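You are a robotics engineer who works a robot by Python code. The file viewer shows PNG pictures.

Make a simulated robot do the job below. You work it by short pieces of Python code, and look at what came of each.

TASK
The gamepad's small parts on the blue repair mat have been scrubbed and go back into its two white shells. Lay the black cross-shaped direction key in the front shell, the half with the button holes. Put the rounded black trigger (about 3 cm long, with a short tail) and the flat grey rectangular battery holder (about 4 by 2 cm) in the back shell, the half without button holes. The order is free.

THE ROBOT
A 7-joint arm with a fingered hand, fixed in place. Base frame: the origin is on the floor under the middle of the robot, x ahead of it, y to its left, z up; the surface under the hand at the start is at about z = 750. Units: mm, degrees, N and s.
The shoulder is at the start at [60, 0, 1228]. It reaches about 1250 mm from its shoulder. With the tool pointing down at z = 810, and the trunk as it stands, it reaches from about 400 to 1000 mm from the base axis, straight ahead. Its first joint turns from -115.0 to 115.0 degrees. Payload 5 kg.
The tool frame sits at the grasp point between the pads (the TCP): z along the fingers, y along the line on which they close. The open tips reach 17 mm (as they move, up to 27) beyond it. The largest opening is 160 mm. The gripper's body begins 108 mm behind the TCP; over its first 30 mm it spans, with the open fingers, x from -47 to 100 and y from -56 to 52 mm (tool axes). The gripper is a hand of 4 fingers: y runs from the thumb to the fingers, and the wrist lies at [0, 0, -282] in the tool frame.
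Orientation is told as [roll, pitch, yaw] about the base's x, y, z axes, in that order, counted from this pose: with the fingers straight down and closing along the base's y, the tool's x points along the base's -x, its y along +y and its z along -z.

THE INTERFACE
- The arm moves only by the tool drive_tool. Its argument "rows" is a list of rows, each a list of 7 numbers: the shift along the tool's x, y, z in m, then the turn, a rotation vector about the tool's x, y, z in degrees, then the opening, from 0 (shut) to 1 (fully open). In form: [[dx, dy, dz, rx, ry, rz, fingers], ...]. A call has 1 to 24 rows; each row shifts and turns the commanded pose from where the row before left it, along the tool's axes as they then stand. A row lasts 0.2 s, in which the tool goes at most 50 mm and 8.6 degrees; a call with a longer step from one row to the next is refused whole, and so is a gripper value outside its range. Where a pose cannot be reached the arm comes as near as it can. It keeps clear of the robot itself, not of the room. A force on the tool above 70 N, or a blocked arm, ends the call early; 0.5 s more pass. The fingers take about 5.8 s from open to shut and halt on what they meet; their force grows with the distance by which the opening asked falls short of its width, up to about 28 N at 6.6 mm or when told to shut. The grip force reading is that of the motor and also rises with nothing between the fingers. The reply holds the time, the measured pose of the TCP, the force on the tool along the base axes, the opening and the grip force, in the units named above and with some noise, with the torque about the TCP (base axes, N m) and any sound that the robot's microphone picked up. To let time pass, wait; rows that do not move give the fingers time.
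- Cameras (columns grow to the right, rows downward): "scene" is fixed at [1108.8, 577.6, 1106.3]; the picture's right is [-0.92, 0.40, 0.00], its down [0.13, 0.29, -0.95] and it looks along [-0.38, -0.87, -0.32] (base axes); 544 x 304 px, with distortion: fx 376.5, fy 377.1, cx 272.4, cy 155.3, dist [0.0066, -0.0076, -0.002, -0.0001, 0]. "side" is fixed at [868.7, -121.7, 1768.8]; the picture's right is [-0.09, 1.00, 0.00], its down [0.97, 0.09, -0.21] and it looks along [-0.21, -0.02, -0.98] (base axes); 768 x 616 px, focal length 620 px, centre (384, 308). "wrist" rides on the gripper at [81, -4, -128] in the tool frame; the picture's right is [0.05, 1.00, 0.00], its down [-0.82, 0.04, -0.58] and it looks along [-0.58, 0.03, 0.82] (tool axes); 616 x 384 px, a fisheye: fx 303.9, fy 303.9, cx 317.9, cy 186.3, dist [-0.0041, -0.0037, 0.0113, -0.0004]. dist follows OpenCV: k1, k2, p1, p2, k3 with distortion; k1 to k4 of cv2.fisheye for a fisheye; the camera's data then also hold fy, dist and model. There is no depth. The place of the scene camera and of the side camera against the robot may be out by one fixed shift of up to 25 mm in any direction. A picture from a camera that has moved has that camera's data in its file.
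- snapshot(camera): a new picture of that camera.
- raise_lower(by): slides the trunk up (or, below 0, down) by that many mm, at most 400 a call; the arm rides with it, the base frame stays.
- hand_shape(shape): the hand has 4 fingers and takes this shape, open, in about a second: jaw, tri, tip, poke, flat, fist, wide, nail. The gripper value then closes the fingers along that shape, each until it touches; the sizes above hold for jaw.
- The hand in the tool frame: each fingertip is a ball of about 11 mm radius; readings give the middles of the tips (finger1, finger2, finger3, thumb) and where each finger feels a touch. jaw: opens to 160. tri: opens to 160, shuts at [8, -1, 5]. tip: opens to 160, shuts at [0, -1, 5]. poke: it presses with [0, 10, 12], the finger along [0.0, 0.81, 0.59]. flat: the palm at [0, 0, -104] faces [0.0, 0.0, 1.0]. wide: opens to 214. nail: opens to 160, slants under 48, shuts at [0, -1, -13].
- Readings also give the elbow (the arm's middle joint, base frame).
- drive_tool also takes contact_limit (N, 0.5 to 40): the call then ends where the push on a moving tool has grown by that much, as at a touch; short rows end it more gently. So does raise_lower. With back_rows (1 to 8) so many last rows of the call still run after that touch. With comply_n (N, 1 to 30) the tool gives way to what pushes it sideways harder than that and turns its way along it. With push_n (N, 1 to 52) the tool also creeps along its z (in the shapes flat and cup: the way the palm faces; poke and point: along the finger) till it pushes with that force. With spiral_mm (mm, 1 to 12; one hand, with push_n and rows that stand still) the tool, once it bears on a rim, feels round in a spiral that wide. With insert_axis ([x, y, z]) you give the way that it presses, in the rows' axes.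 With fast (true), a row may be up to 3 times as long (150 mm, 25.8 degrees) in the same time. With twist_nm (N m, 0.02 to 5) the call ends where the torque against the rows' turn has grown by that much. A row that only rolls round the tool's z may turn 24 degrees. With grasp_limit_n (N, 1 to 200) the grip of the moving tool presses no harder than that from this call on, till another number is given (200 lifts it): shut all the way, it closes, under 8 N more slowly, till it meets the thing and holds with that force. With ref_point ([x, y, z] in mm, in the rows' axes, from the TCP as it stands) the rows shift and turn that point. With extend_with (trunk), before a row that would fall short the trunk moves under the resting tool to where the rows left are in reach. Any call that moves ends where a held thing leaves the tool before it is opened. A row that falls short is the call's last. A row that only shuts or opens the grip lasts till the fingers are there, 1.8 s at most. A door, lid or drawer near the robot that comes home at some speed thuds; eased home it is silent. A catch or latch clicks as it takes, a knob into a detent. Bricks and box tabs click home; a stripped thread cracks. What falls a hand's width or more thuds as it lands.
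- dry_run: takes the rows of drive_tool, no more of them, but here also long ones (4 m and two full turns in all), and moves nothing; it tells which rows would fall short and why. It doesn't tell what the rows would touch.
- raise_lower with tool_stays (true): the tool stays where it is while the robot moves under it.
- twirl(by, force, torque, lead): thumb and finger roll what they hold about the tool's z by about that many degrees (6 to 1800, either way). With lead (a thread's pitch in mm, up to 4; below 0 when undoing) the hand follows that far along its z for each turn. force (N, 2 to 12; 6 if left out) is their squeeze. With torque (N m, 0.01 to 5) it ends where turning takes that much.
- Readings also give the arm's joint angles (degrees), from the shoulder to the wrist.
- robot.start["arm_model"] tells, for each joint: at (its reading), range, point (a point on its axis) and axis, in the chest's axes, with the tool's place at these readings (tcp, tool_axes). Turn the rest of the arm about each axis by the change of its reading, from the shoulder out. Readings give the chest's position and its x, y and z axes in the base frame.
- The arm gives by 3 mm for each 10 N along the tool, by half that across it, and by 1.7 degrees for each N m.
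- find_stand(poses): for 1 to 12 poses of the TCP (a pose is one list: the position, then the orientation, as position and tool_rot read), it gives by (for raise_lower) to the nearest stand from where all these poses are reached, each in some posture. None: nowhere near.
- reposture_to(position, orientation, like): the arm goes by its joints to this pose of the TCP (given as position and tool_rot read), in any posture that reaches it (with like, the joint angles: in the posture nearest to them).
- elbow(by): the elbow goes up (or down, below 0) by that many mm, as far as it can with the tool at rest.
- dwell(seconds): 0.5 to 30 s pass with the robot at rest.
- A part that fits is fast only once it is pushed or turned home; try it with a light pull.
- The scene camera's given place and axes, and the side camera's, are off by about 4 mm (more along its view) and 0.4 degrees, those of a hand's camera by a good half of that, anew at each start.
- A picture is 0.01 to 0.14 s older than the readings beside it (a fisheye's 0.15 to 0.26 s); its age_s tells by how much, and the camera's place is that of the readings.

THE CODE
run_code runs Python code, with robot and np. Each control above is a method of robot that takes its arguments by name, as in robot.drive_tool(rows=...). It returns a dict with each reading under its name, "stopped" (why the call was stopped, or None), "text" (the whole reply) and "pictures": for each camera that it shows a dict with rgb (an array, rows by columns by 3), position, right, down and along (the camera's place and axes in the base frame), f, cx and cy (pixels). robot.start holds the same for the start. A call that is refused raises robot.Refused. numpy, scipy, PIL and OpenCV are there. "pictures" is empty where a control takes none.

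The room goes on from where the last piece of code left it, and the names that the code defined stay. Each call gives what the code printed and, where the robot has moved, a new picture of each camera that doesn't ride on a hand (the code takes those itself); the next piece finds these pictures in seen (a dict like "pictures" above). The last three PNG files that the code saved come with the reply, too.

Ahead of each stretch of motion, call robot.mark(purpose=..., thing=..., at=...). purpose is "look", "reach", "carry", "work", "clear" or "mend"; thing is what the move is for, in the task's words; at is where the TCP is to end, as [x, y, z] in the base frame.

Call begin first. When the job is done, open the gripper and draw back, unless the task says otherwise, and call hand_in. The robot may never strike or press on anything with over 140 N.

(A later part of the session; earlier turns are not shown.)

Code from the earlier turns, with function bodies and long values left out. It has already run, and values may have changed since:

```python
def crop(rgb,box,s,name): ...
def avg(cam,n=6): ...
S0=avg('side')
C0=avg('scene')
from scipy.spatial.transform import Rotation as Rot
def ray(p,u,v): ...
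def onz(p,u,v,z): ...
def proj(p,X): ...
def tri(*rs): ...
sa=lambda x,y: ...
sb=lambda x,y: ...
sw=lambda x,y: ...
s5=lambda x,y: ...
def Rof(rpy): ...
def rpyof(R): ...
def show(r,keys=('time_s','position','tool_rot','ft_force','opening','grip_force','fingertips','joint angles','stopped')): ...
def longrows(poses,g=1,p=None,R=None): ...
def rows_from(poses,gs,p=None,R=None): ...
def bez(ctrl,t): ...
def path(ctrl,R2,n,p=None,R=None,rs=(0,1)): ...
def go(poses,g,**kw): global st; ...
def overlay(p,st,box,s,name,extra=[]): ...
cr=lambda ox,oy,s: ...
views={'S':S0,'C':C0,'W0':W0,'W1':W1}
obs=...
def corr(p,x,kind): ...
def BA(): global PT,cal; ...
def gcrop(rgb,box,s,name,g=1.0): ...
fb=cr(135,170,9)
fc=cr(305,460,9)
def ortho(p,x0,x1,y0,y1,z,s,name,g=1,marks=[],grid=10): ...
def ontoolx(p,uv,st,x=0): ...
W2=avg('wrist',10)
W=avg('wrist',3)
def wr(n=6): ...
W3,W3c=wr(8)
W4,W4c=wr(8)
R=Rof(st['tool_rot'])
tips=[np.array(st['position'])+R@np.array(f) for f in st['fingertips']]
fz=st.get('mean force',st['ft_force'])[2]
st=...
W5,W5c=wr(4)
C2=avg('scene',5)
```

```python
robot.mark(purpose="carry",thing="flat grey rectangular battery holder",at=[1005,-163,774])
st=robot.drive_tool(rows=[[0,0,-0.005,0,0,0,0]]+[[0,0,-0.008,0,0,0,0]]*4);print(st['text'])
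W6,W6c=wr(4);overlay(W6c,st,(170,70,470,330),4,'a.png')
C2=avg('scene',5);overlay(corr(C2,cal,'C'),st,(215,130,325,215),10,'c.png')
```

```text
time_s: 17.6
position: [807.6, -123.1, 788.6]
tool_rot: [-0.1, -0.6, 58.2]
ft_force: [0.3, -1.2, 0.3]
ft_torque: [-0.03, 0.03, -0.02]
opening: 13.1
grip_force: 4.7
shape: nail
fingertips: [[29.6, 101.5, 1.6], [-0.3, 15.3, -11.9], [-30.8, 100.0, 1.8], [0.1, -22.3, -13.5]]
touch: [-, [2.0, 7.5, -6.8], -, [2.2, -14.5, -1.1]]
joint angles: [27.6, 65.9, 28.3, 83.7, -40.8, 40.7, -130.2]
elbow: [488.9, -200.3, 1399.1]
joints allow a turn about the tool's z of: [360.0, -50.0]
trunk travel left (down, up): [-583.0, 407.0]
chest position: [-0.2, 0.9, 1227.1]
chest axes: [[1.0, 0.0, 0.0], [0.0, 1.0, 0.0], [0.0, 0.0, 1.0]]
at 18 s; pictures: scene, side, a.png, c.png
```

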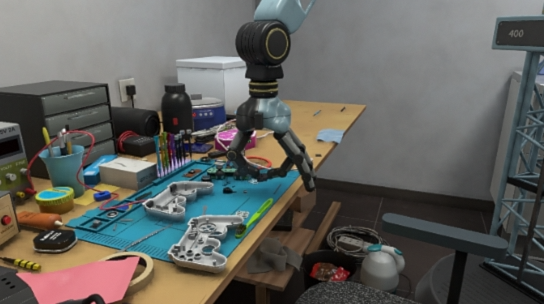

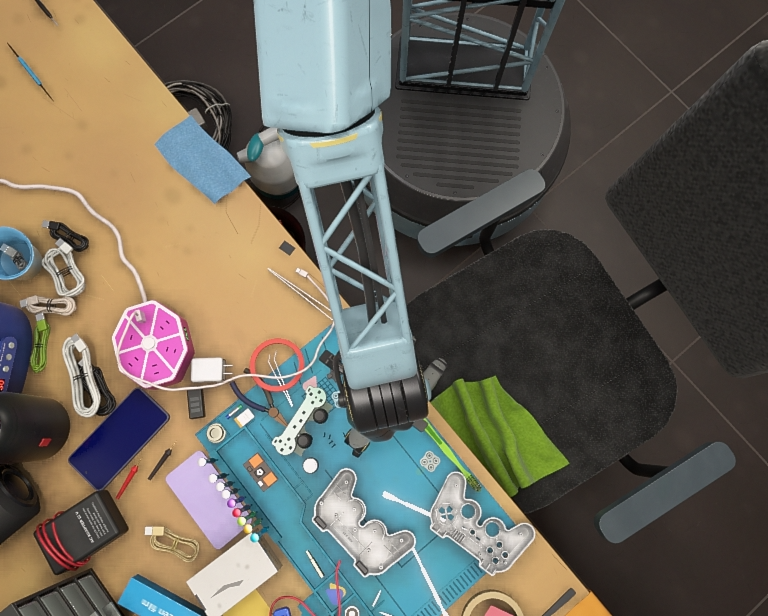

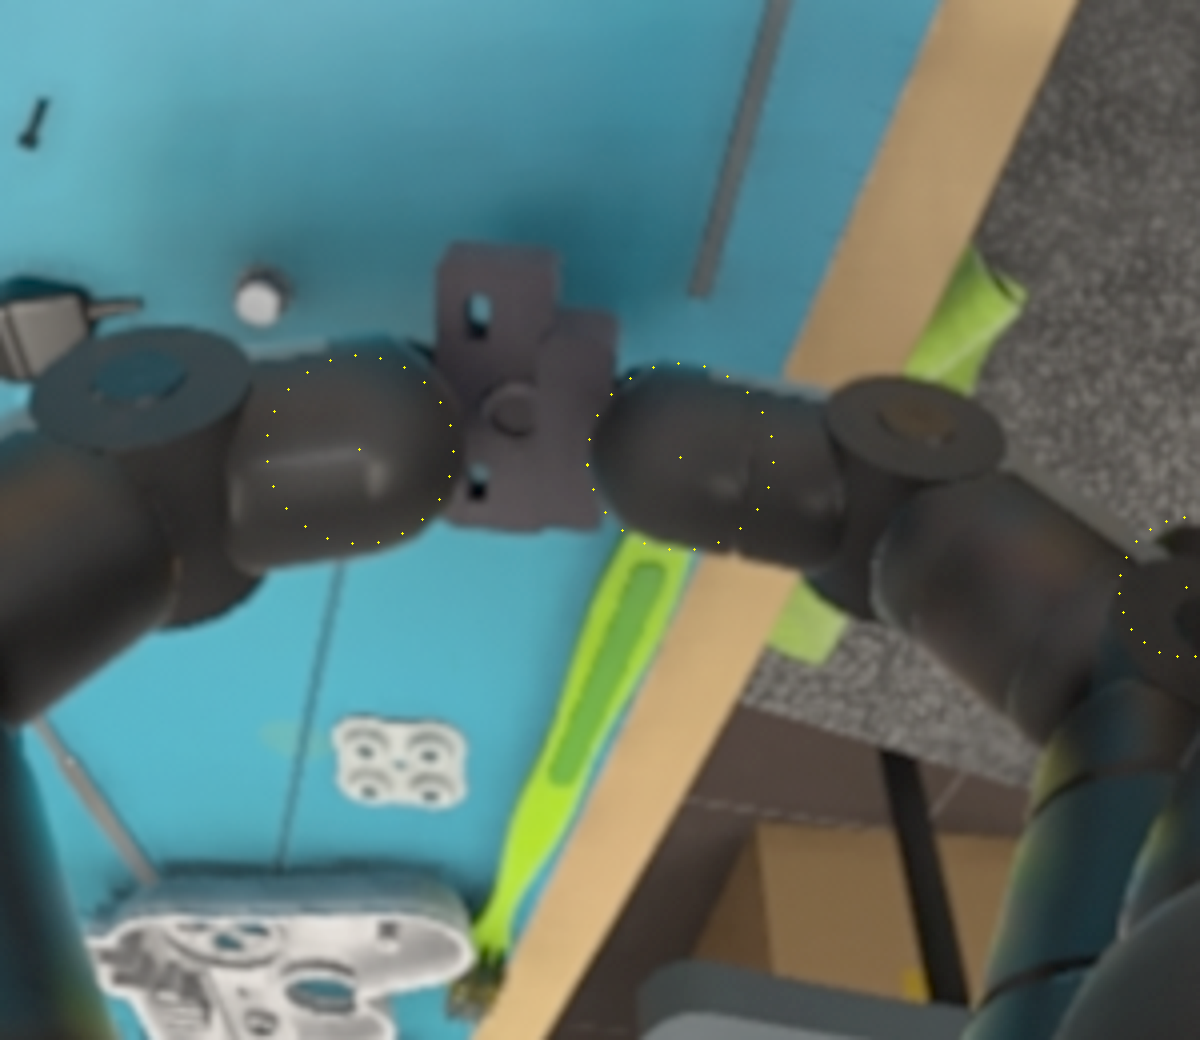

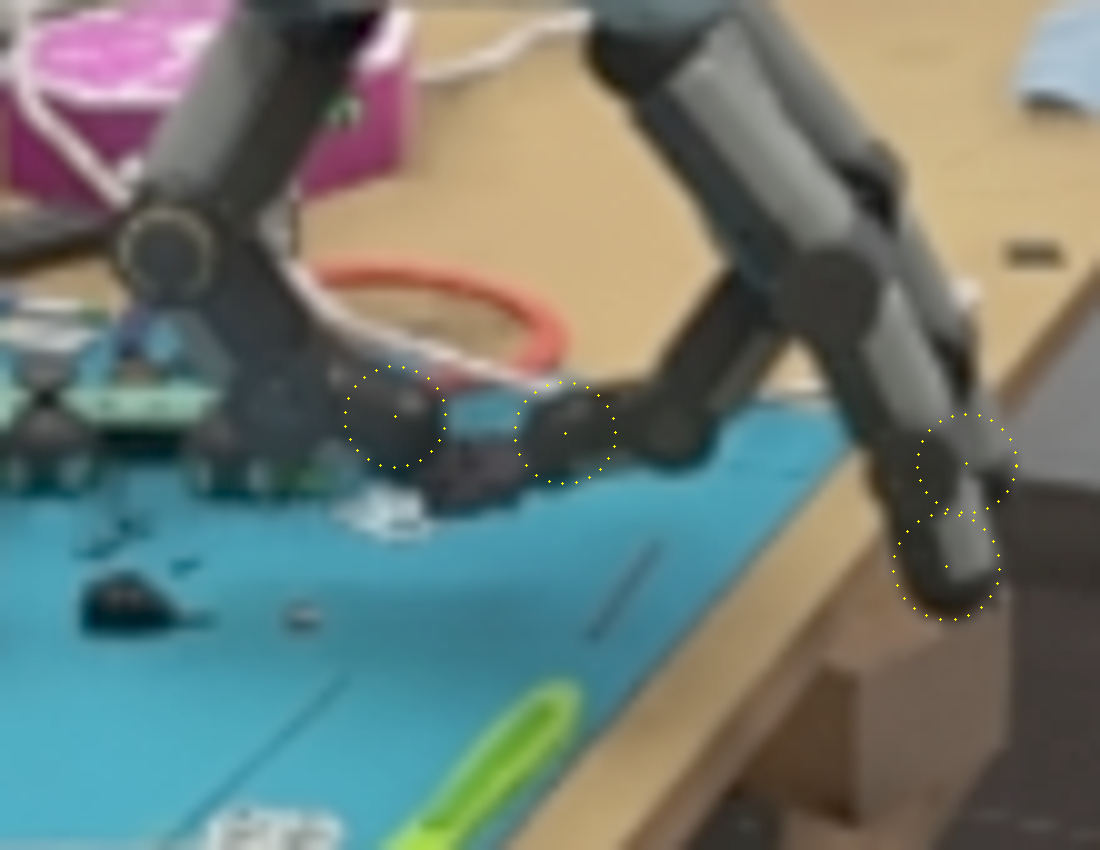

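```python
def lean(yaw,th,ph):
    # th: tips toward the yaw direction; ph: tips toward the thumb side
    return Rof([0,0,yaw])@Rot.from_rotvec([ph,-th,0],degrees=True).as_matrix()
print(np.round(lean(51,10,0)[:,2],2).tolist(),np.round(lean(51,0,10)[:,2],2).tolist())
for th,ph in [(0,0),(5,0),(8,0),(10,0),(6,2),(8,2),(7,3),(10,2)]:
    e=list(rpyof(lean(51,th,ph)))
    print(th,ph,robot.dry_run(rows=longrows([[995,-162,810]+e,[1003,-163.5,776]+e],0))['text'])
```

```text
[0.11, 0.13, -0.98] [0.13, -0.11, -0.98]
0 0 would fall short: row 2 (row 2: the arm is stretched; short by 22.0 mm and 0.0 degrees; the last pose is in reach with the trunk moved by -50.0 mm; with extend_with the robot looks for a place from which the rows are in reach)
fingertips at the last pose, as now bent (base frame): [[906.0, -124.0, 774.0], [991.0, -155.0, 788.0], [944.0, -78.0, 774.0], [1020.0, -178.0, 789.0]]
5 0 every row is in reach
fingertips at the last pose, as now bent (base frame): [[906.0, -124.0, 772.0], [991.0, -155.0, 788.0], [944.0, -78.0, 776.0], [1019.0, -179.0, 789.0]]
8 0 every row is in reach
fingertips at the last pose, as now bent (base frame): [[906.0, -123.0, 770.0], [990.0, -156.0, 788.0], [944.0, -78.0, 778.0], [1019.0, -179.0, 789.0]]
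10 0 every row is in reach
fingertips at the last pose, as now bent (base frame): [[906.0, -123.0, 769.0], [990.0, -156.0, 788.0], [944.0, -78.0, 779.0], [1019.0, -180.0, 789.0]]
6 2 every row is in reach
fingertips at the last pose, as now bent (base frame): [[906.0, -124.0, 768.0], [990.0, -155.0, 788.0], [944.0, -78.0, 773.0], [1019.0, -179.0, 790.0]]
8 2 every row is in reach
fingertips at the last pose, as now bent (base frame): [[906.0, -123.0, 766.0], [990.0, -156.0, 788.0], [944.0, -78.0, 774.0], [1019.0, -179.0, 790.0]]
7 3 every row is in reach
fingertips at the last pose, as now bent (base frame): [[906.0, -123.0, 765.0], [990.0, -155.0, 787.0], [945.0, -78.0, 772.0], [1019.0, -179.0, 790.0]]
10 2 every row is in reach
fingertips at the last pose, as now bent (base frame): [[907.0, -123.0, 765.0], [990.0, -156.0, 787.0], [944.0, -78.0, 775.0], [1018.0, -179.0, 790.0]]
at 18 s; pictures: scene, side
```

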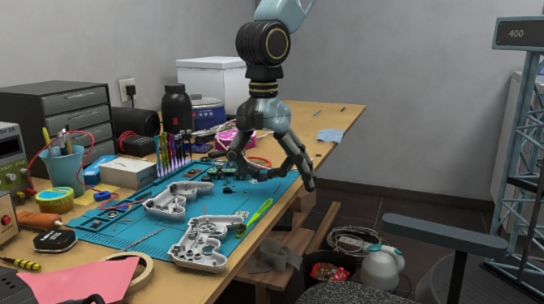

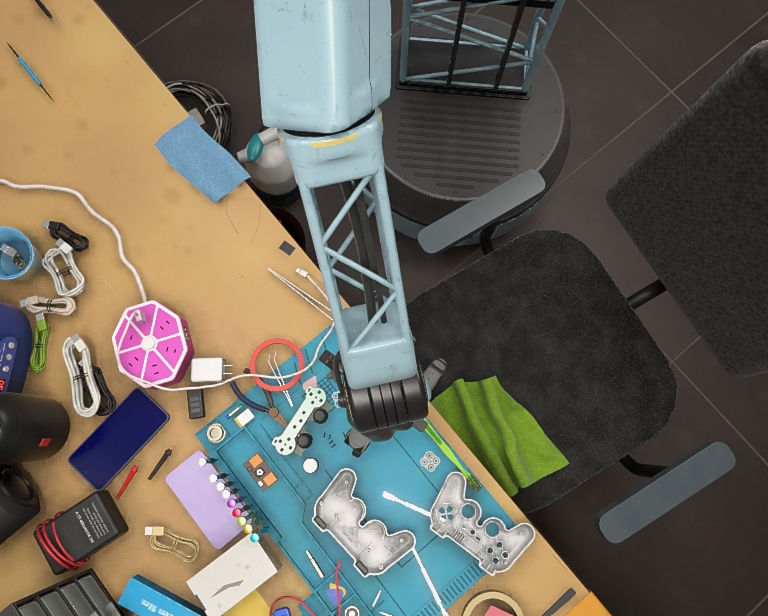

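```python
go(path([[850,-128,822],[985,-155,812]],lean(51,7,2),13),0)
st7=dict(st);W7,W7c=wr(10)
crop(W7['rgb'],(130,20,470,300),4,'a.png')
ortho(W7c,900,1080,-230,-40,760,6,'b.png',1.0)
C2=avg('scene',5);overlay(corr(C2,cal,'C'),st,(110,130,250,235),8,'c.png')
```

```text
time_s: 20.7
position: [983.3, -153.7, 811.8]
tool_rot: [-2.2, -6.4, 51.1]
ft_force: [-0.4, 0.8, 0.7]
ft_torque: [0.02, -0.02, 0.0]
opening: 13.0
grip_force: 4.9
shape: nail
fingertips: [[30.2, 100.3, 1.0], [-0.3, 15.3, -11.9], [-30.8, 100.0, 1.8], [0.0, -22.0, -13.8]]
touch: [-, [0.3, 7.4, -8.4], -, [1.0, -12.6, -2.3]]
joint angles: [22.7, 80.7, 33.7, 44.4, -34.0, 56.7, -139.9]
elbow: [528.1, -171.7, 1275.0]
joints allow a turn about the tool's z of: [340.0, -40.0]
trunk travel left (down, up): [-583.0, 407.0]
chest position: [-0.1, 0.8, 1227.1]
chest axes: [[1.0, 0.0, -0.0001], [0.0, 1.0, 0.0001], [0.0001, -0.0001, 1.0]]
at 21 s; pictures: scene, side, a.png, b.png, c.png
```

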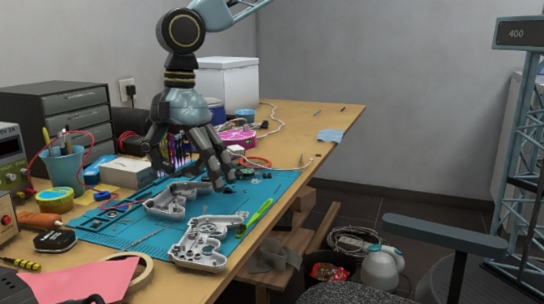

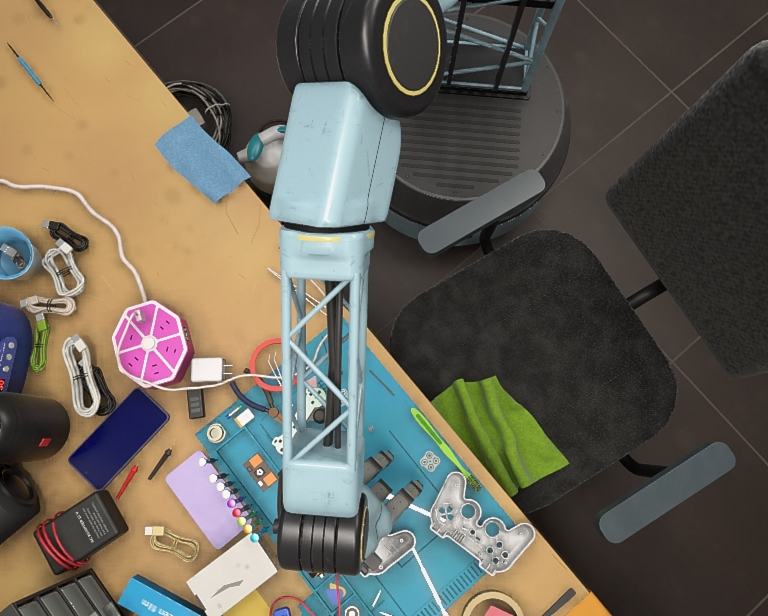

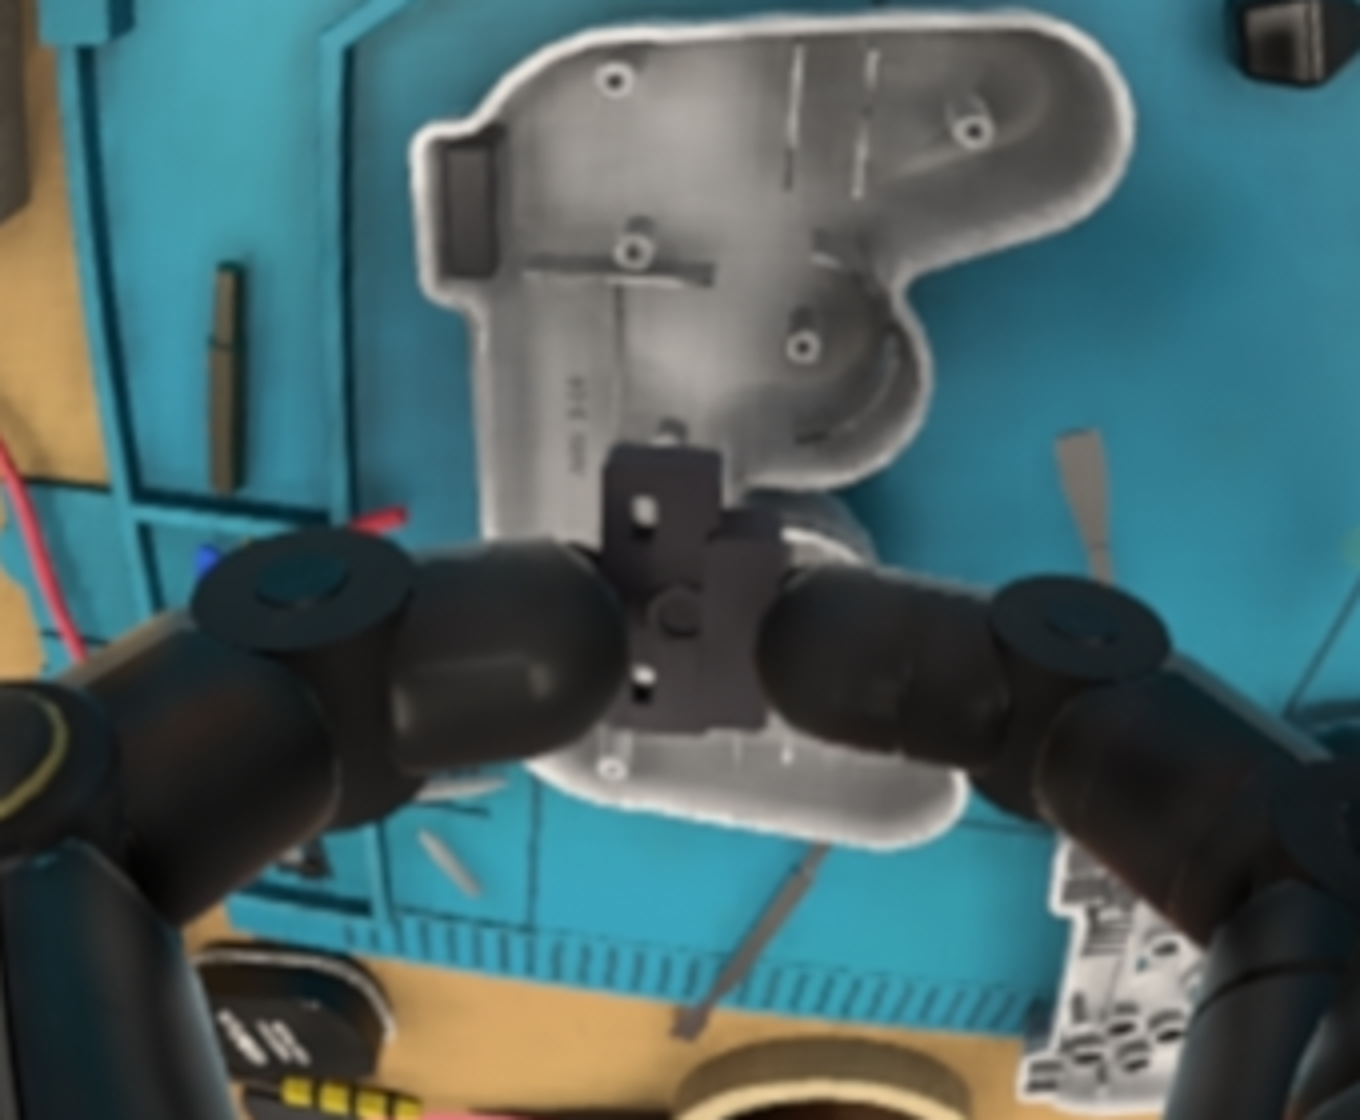

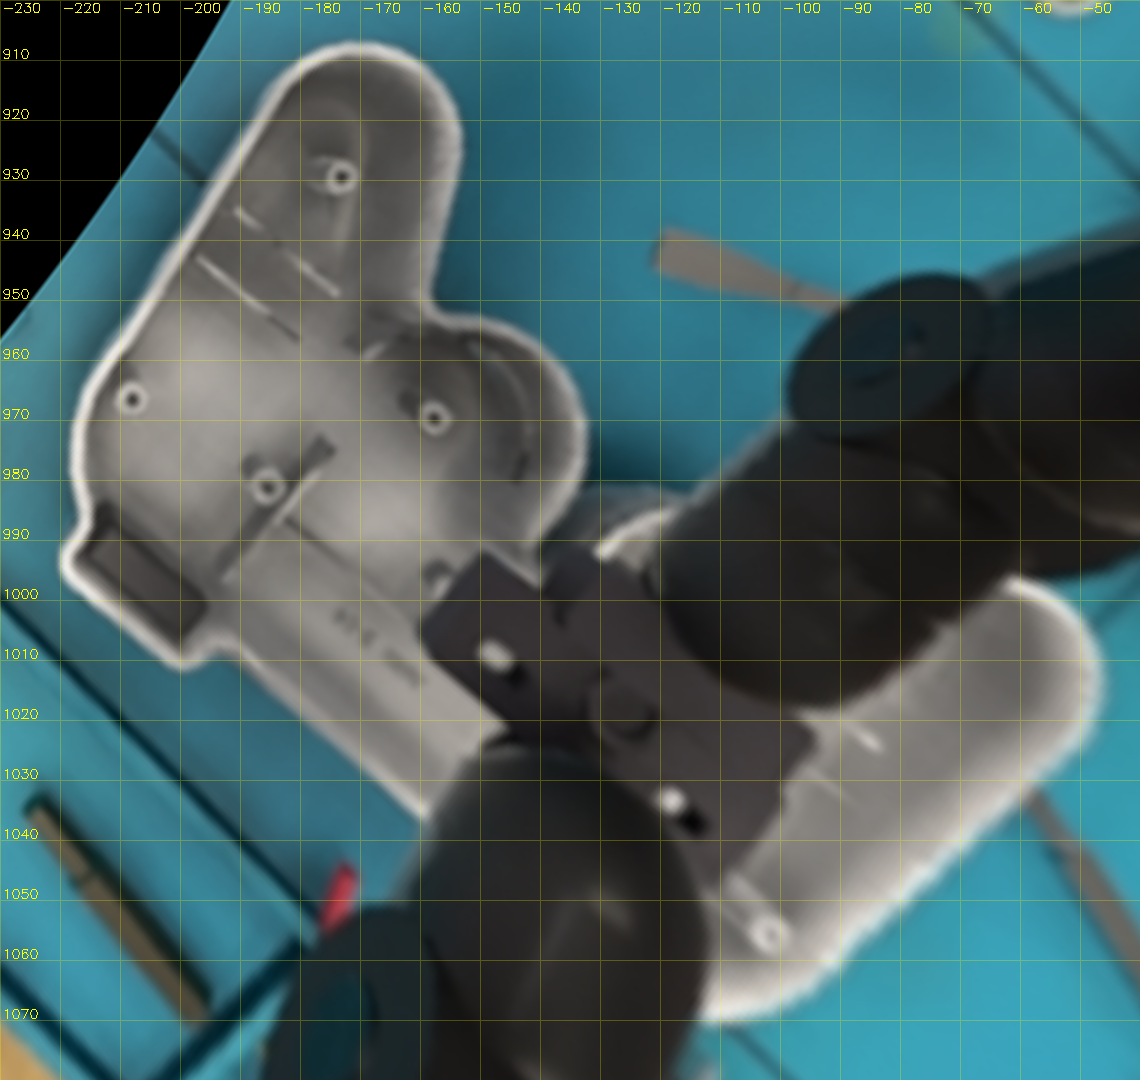

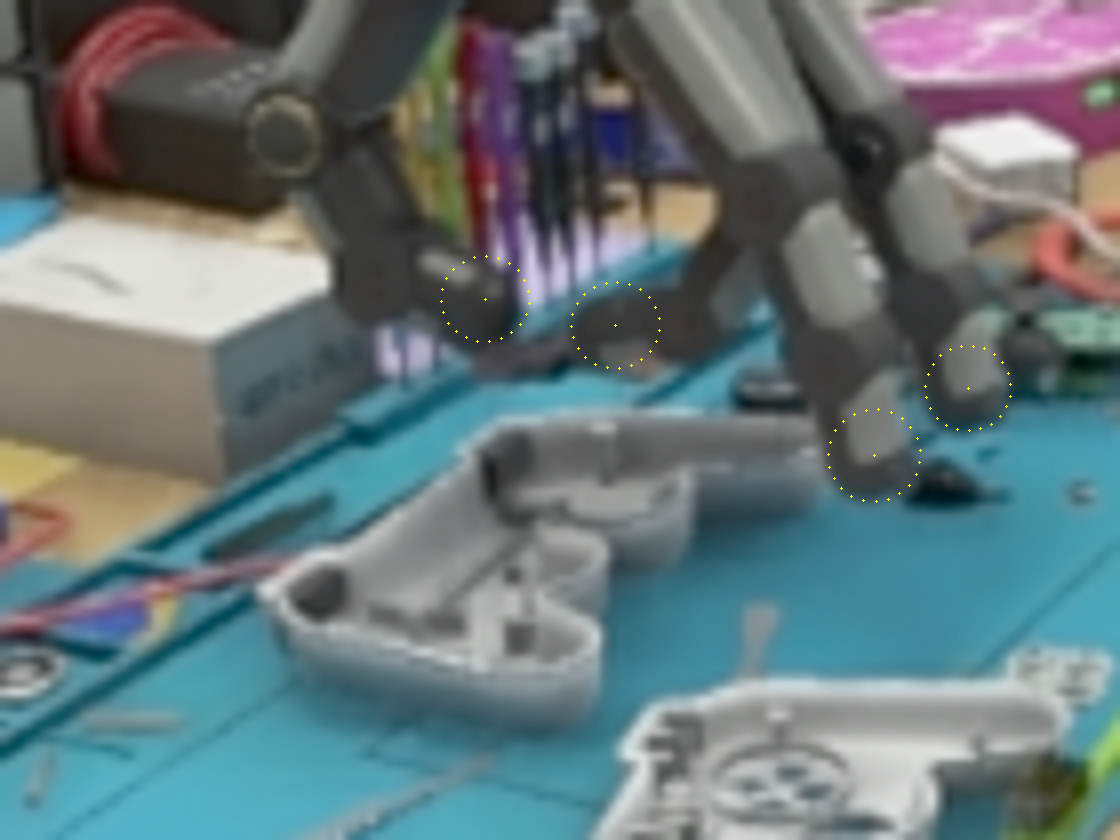

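```python
w7=cr(130,20,4);w2=cr(170,70,4)
views.update({'W7':W7,'W2':W2,'W3':W3,'W4':W4})
obs['pad2'].update({'W2':w2(416,50),'W3':w2(309,132)});obs['line'].update({'W2':w2(542,540),'W3':w2(504,695)});obs['bar'].update({'W2':w2(857,66),'W3':w2(876,131)});obs['pad'].update({'W2':w2(597,817),'W4':w2(383,876)})
obs.update({'p1':{'W7':w7(614,78),'S':fc(148,389),'C':fb(455,122)},'p2':{'W7':w7(633,250),'S':fc(278,497)},'p3':{'W7':w7(803,346),'S':fc(442,445)},'p4':{'W7':w7(973,131),'S':fc(372,199)},'p5':{'W7':w7(611,769),'S':fc(683,964)},'spud':{'W7':w7(1078,432),'S':fc(706,300),'C':fb(632,322)}})
flat=['line','line2','bar','grid','corner'];zmat_prior=752.8
BA()
Sc=corr(S0,cal,'S');Cc=corr(C0,cal,'C');W7c=corr(W7,cal,'W')
n_=np.array([np.cos(np.radians(-39)),np.sin(np.radians(-39)),0]);a_=np.array([-n_[1],n_[0],0])
def na(X):return np.array([X@n_,X@a_,X[2]])
for nm,q,z in [('wall',(476,330),772.5),('wall',(487,530),772.5),('ribL',(620,290),758),('ribL',(620,440),758),('rib1',(525,275),761),('rib1',(712,283),761),('postbase',(670,432),755),('floor edge',(530,330),755),('floor edge',(540,520),755)]:
    print(nm,na(onz(W7c,*w7(*q),z)))
for nm,q,z in [('wall',(225,645),772.5),('wall',(445,890),772.5),('post',(449,630),762),('notch',(515,602),772.5),('rib2',(540,800),761),('rib1',(290,530),761)]:
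    print('S',nm,na(onz(Sc,*fc(*q),z)))
def ontoolz(p,uv,st,z=0):
    o,d=ray(p,*uv);R=Rof(st['tool_rot']);o=R.T@(o-np.array(st['position']));d=R.T@d;return o+d*(z-o[2])/d[2]
print([ontoolz(W7c,w7(*q),st,-3) for q in [(605,462),(722,462),(612,730),(765,728),(785,540),(677,615)]])
```

```text
[0.49, 3.81, 1.46, -0.2, -0.32, -0.05, -9.36, 5.26, -11.86, 0.27, -2.11, 0.37, -0.15, -0.06, -0.03, -0.93, 2.76, -1.16, -0.14, -0.1, -0.33, 752.74] rms 0.7382915675701021 max 3.5682040312498016
{'pad2': array([ 803.4, -196.3,  754.7]), 'btn': array([ 845.8, -144.6,  756.5]), 'line': array([ 846.5, -115.2,  752.7]), 'line2': array([ 916.8, -208.1,  752.8]), 'bar': array([ 755.1, -155.2,  752.7]), 'grid': array([ 772.1, -224.1,  752.8]), 'pcb': array([ 806.2, -234.5,  768.3]), 'screw': array([ 860.1, -184.6,  754.6]), 'corner': array([ 670. , -209. ,  752.7]), 'pad': array([887.7, -46.5, 754.2]), 'key': array([ 766.2, -210.2,  757.7]), 'p1': array([ 964.5, -208.9,  769.3]), 'p2': array([ 981.8, -185.1,  759. ]), 'p3': array([ 970.2, -157.7,  760.3]), 'p4': array([ 930.3, -173.9,  763.2]), 'p5': array([1047.9, -109.3,  770.1]), 'spud': array([ 942.9, -115.3,  752. ])}
wall [900.8 481.8 772.5]
wall [901.8 517.8 772.5]
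ribL [881.6 481.3 758. ]
ribL [881.8 508.5 758. ]
rib1 [895.7 477.9 761. ]
rib1 [867.5 478.  761. ]
postbase [873.8 508.3 755. ]
floor edge [896.7 490.3 755. ]
floor edge [896.8 527.9 755. ]
S wall [900.3 484.2 772.5]
S wall [901.9 537.9 772.5]
S post [873.7 510.  762. ]
S notch [861.4 514.2 772.5]
S rib2 [882.4 540.3 761. ]
S rib1 [881.3 479.3 761. ]
[array([ 21.6, -15.1,  -3. ]), array([22.2, -1.9, -3. ]), array([-17.1, -14.7,  -3. ]), array([-15.7,   5.2,  -3. ]), array([12.4,  5.9, -3. ]), array([ 1.3, -6.5, -3. ])]
at 21 s; pictures: none, as the robot has not moved
```

```python
Rp=lean(50,6.5,0);tp=882.7*n_+507.5*a_;print(tp)
robot.mark(purpose="carry",thing="flat grey rectangular battery holder",at=[float(tp[0]),float(tp[1]),772])
ps=path([tp+[0,0,800],tp+[0,0,779]],Rp,7)
d=robot.dry_run(rows=rows_from(ps+[(tp+[0,0,771],Rp)],[0]*8))['text'];print(d)
if d.startswith('every'):
    go(ps,0)
    W8,W8c=wr(6);crop(W8['rgb'],(130,20,470,300),4,'a.png')
    print(na(np.array(st['position'])))
    C2=avg('scene',5);overlay(corr(C2,cal,'C'),st,(110,140,250,245),8,'c.png')
```

```text
[1005.4 -161.1    0. ]
every row is in reach
fingertips at the last pose, as now bent (base frame): [[912.0, -121.0, 766.0], [995.0, -154.0, 783.0], [950.0, -75.0, 773.0], [1023.0, -178.0, 785.0]]
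time_s: 22.5
position: [1005.8, -161.9, 779.8]
tool_rot: [-0.1, -6.7, 49.8]
ft_force: [-0.3, 0.2, 0.6]
ft_torque: [-0.01, -0.01, 0.0]
opening: 13.0
grip_force: 5.4
shape: nail
fingertips: [[30.2, 100.3, 1.0], [-0.3, 15.3, -11.9], [-30.8, 100.0, 1.8], [0.0, -22.0, -13.8]]
touch: [-, [1.4, 8.3, -8.0], -, [0.9, -12.8, -2.4]]
joint angles: [17.8, 91.3, 35.2, 22.6, -31.8, 66.5, -146.2]
elbow: [538.5, -130.6, 1179.7]
joints allow a turn about the tool's z of: [320.0, -20.0]
trunk travel left (down, up): [-583.0, 407.0]
chest position: [-0.2, 0.8, 1227.1]
chest axes: [[1.0, 0.0, 0.0], [0.0, 1.0, 0.0001], [0.0, -0.0001, 1.0]]
[883.5 507.2 779.8]
at 22 s; pictures: scene, side, a.png, c.png
```

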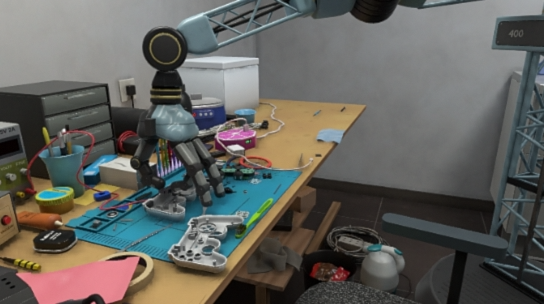

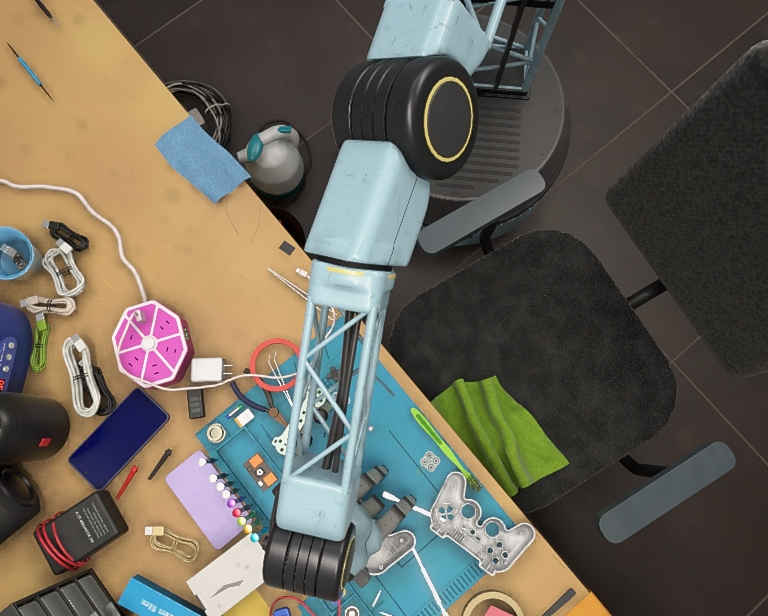

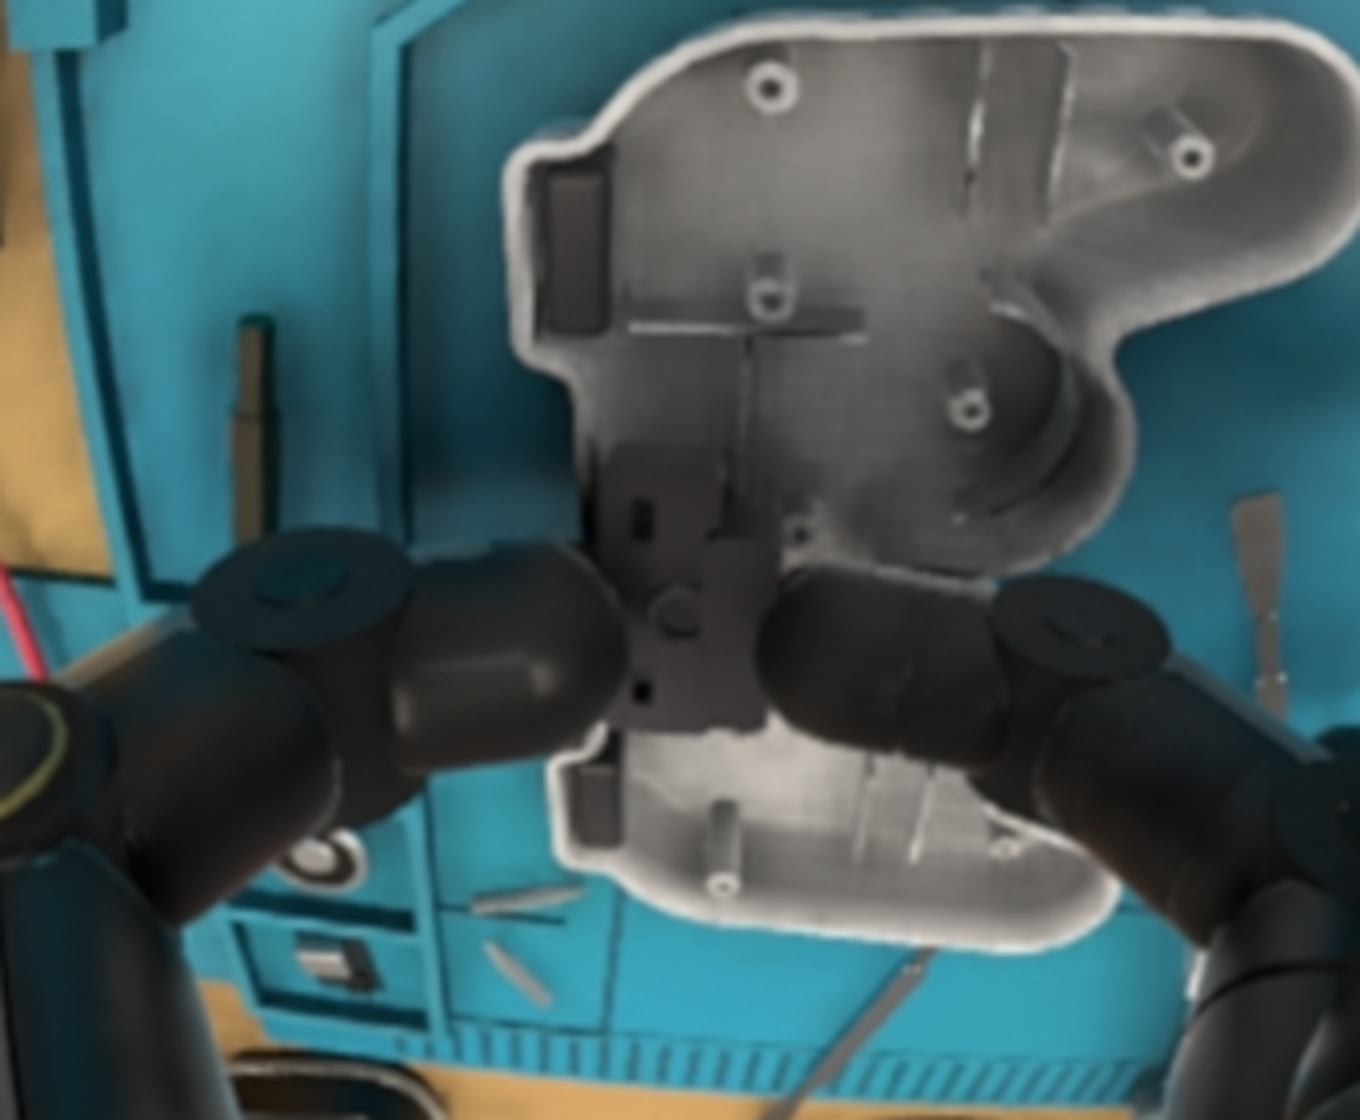

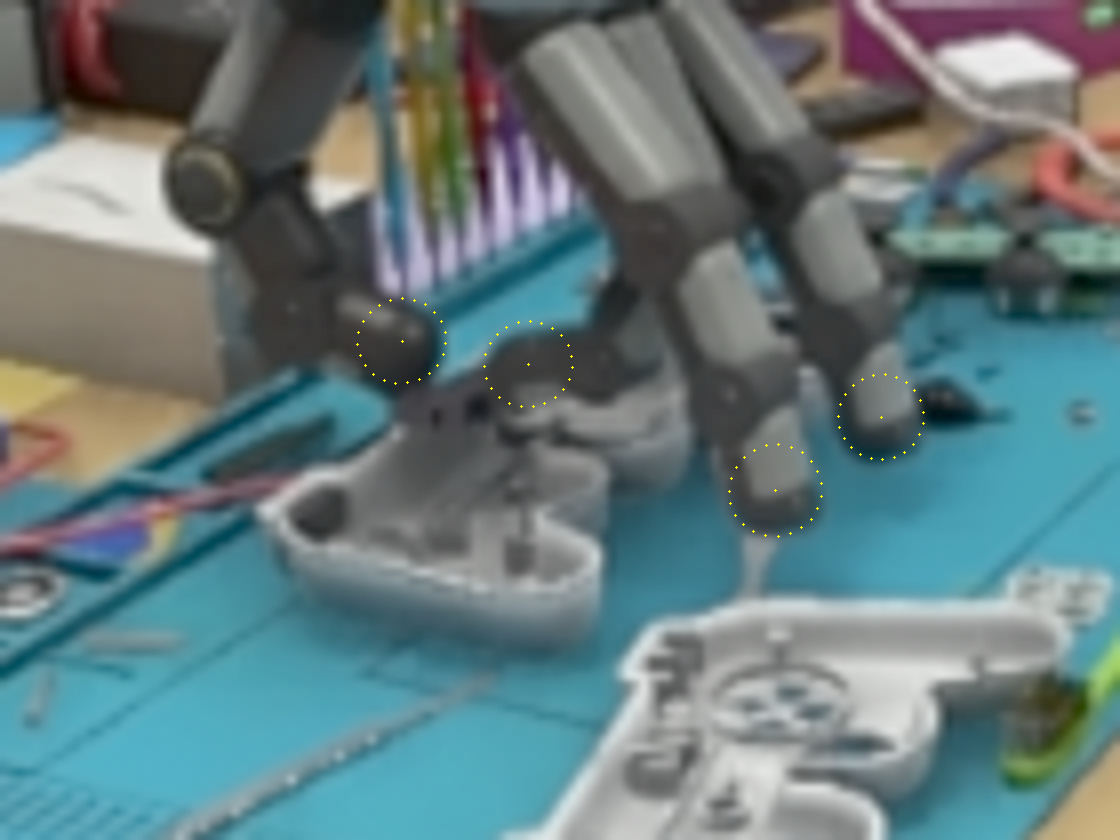

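```python
p=np.array(st['position']);R=Rof(st['tool_rot'])
go([(p-1.3*n_*min(1,k/2)+[0,0,-2*k],R) for k in range(1,5)],0,contact_limit=2)
W8,W8c=wr(6);gcrop(W8['rgb'],(180,40,440,280),5,'a.png',.6)
print(na(np.array(st['position'])))
C2=avg('scene',5);overlay(corr(C2,cal,'C'),st,(110,140,250,245),8,'c.png')
```

```text
time_s: 24.1
position: [1007.0, -161.5, 773.1]
tool_rot: [-0.2, -6.7, 49.8]
ft_force: [0.3, 0.4, 0.9]
ft_torque: [0.0, -0.03, 0.01]
opening: 13.6
grip_force: 5.2
shape: nail
fingertips: [[30.2, 100.3, 1.0], [-0.2, 16.7, -12.4], [-30.8, 100.0, 1.8], [0.3, -20.5, -15.2]]
touch: [-, [0.0, 9.5, -7.2], -, [2.0, -13.1, -2.9]]
joint angles: [17.5, 92.0, 35.2, 21.7, -31.8, 66.6, -146.5]
elbow: [542.4, -125.5, 1173.3]
joints allow a turn about the tool's z of: [320.0, -20.0]
trunk travel left (down, up): [-583.0, 407.0]
chest position: [-0.1, 0.8, 1227.1]
chest axes: [[1.0, 0.0, -0.0001], [0.0, 1.0, 0.0], [0.0001, 0.0, 1.0]]
stopped in row 4: the force on the tool changed by as much as was asked; the commanded pose now lies on the row's line, as far along as the tool got
[884.2 508.2 773.1]
at 24 s; pictures: scene, side, a.png, c.png
```

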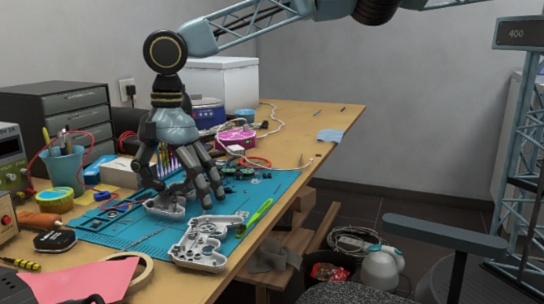

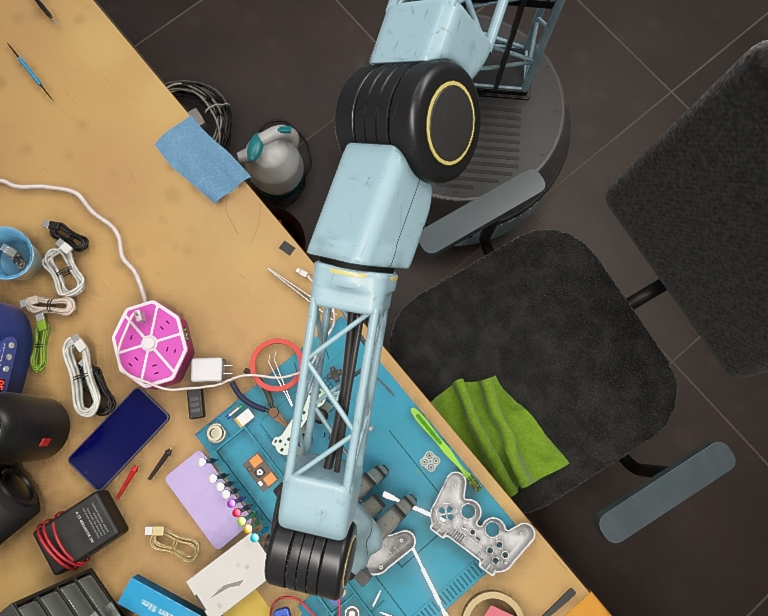

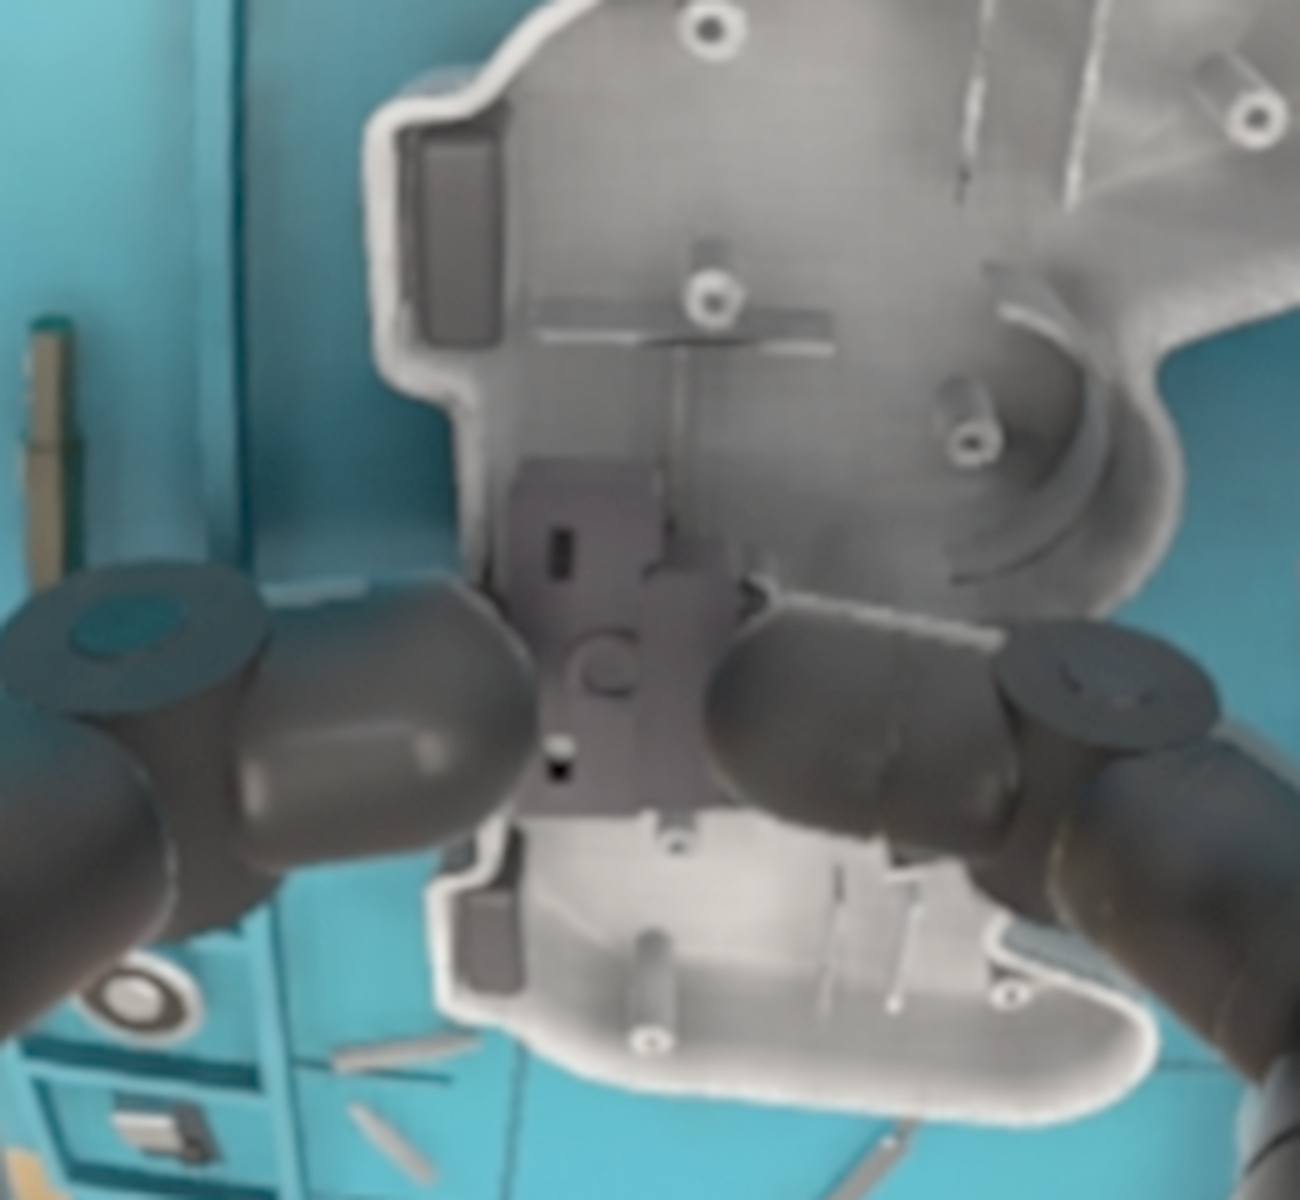

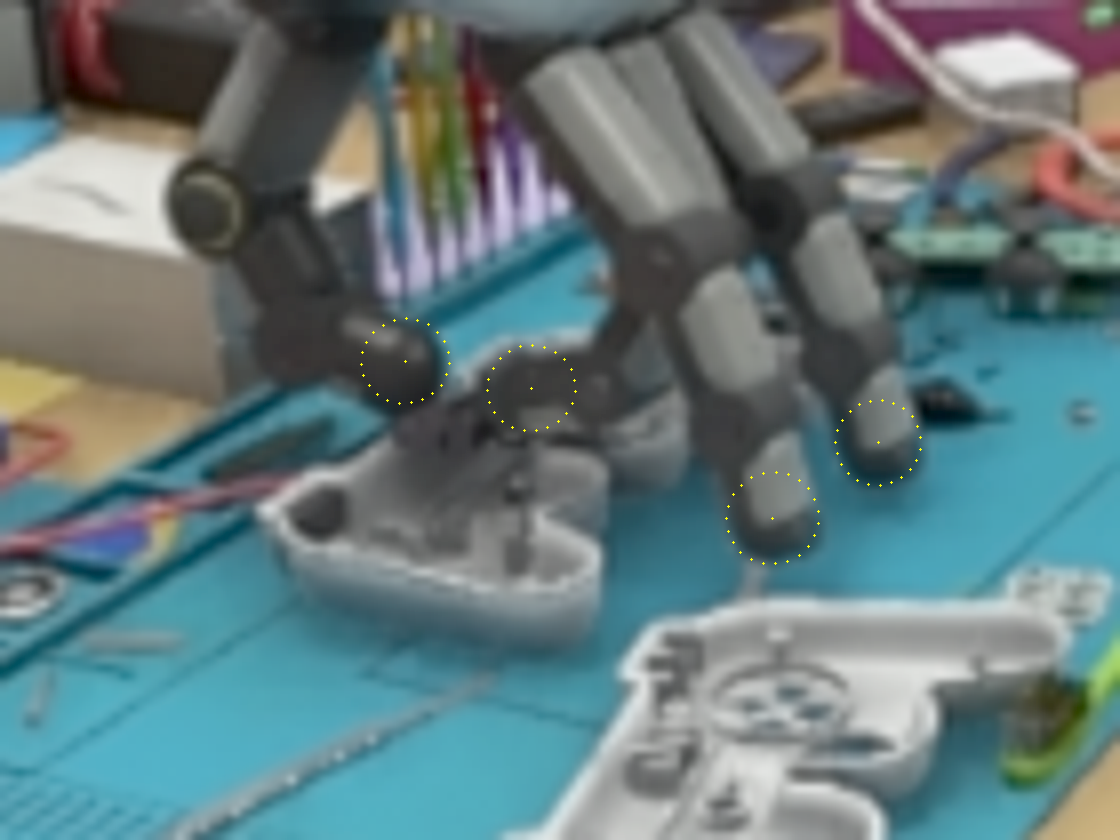

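```python
p=np.array(st['position']);R=Rof(st['tool_rot'])
robot.mark(purpose="clear",thing="flat grey rectangular battery holder",at=[930,-160,850])
q=p-1.0*n_+[0,0,1.2]
go([(q,R)]*4,[0,27/160,27/160,27/160])
W8,W8c=wr(6);gcrop(W8['rgb'],(180,40,440,280),5,'a.png',.6)
C2=avg('scene',5);overlay(corr(C2,cal,'C'),st,(110,140,250,245),8,'c.png')
```

```text
time_s: 25.9
position: [1005.0, -160.6, 773.9]
tool_rot: [-0.2, -6.7, 49.8]
ft_force: [-0.8, 0.1, -0.2]
mean force: [-0.06, 0.25, 0.15]
ft_torque: [-0.02, 0.0, 0.02]
opening: 27.5
grip_force: 0.0
shape: nail
fingertips: [[30.9, 123.0, -11.5], [0.2, 23.4, -10.7], [-30.6, 124.1, -14.5], [-0.2, -26.6, -14.6]]
joint angles: [17.9, 91.3, 35.1, 23.3, -31.8, 65.9, -146.0]
elbow: [542.6, -129.2, 1181.0]
joints allow a turn about the tool's z of: [330.0, -30.0]
trunk travel left (down, up): [-583.0, 407.0]
chest position: [0.0, 0.9, 1227.1]
chest axes: [[1.0, 0.0, -0.0002], [0.0, 1.0, 0.0], [0.0002, 0.0, 1.0]]
at 26 s; pictures: scene, side, a.png, c.png
```

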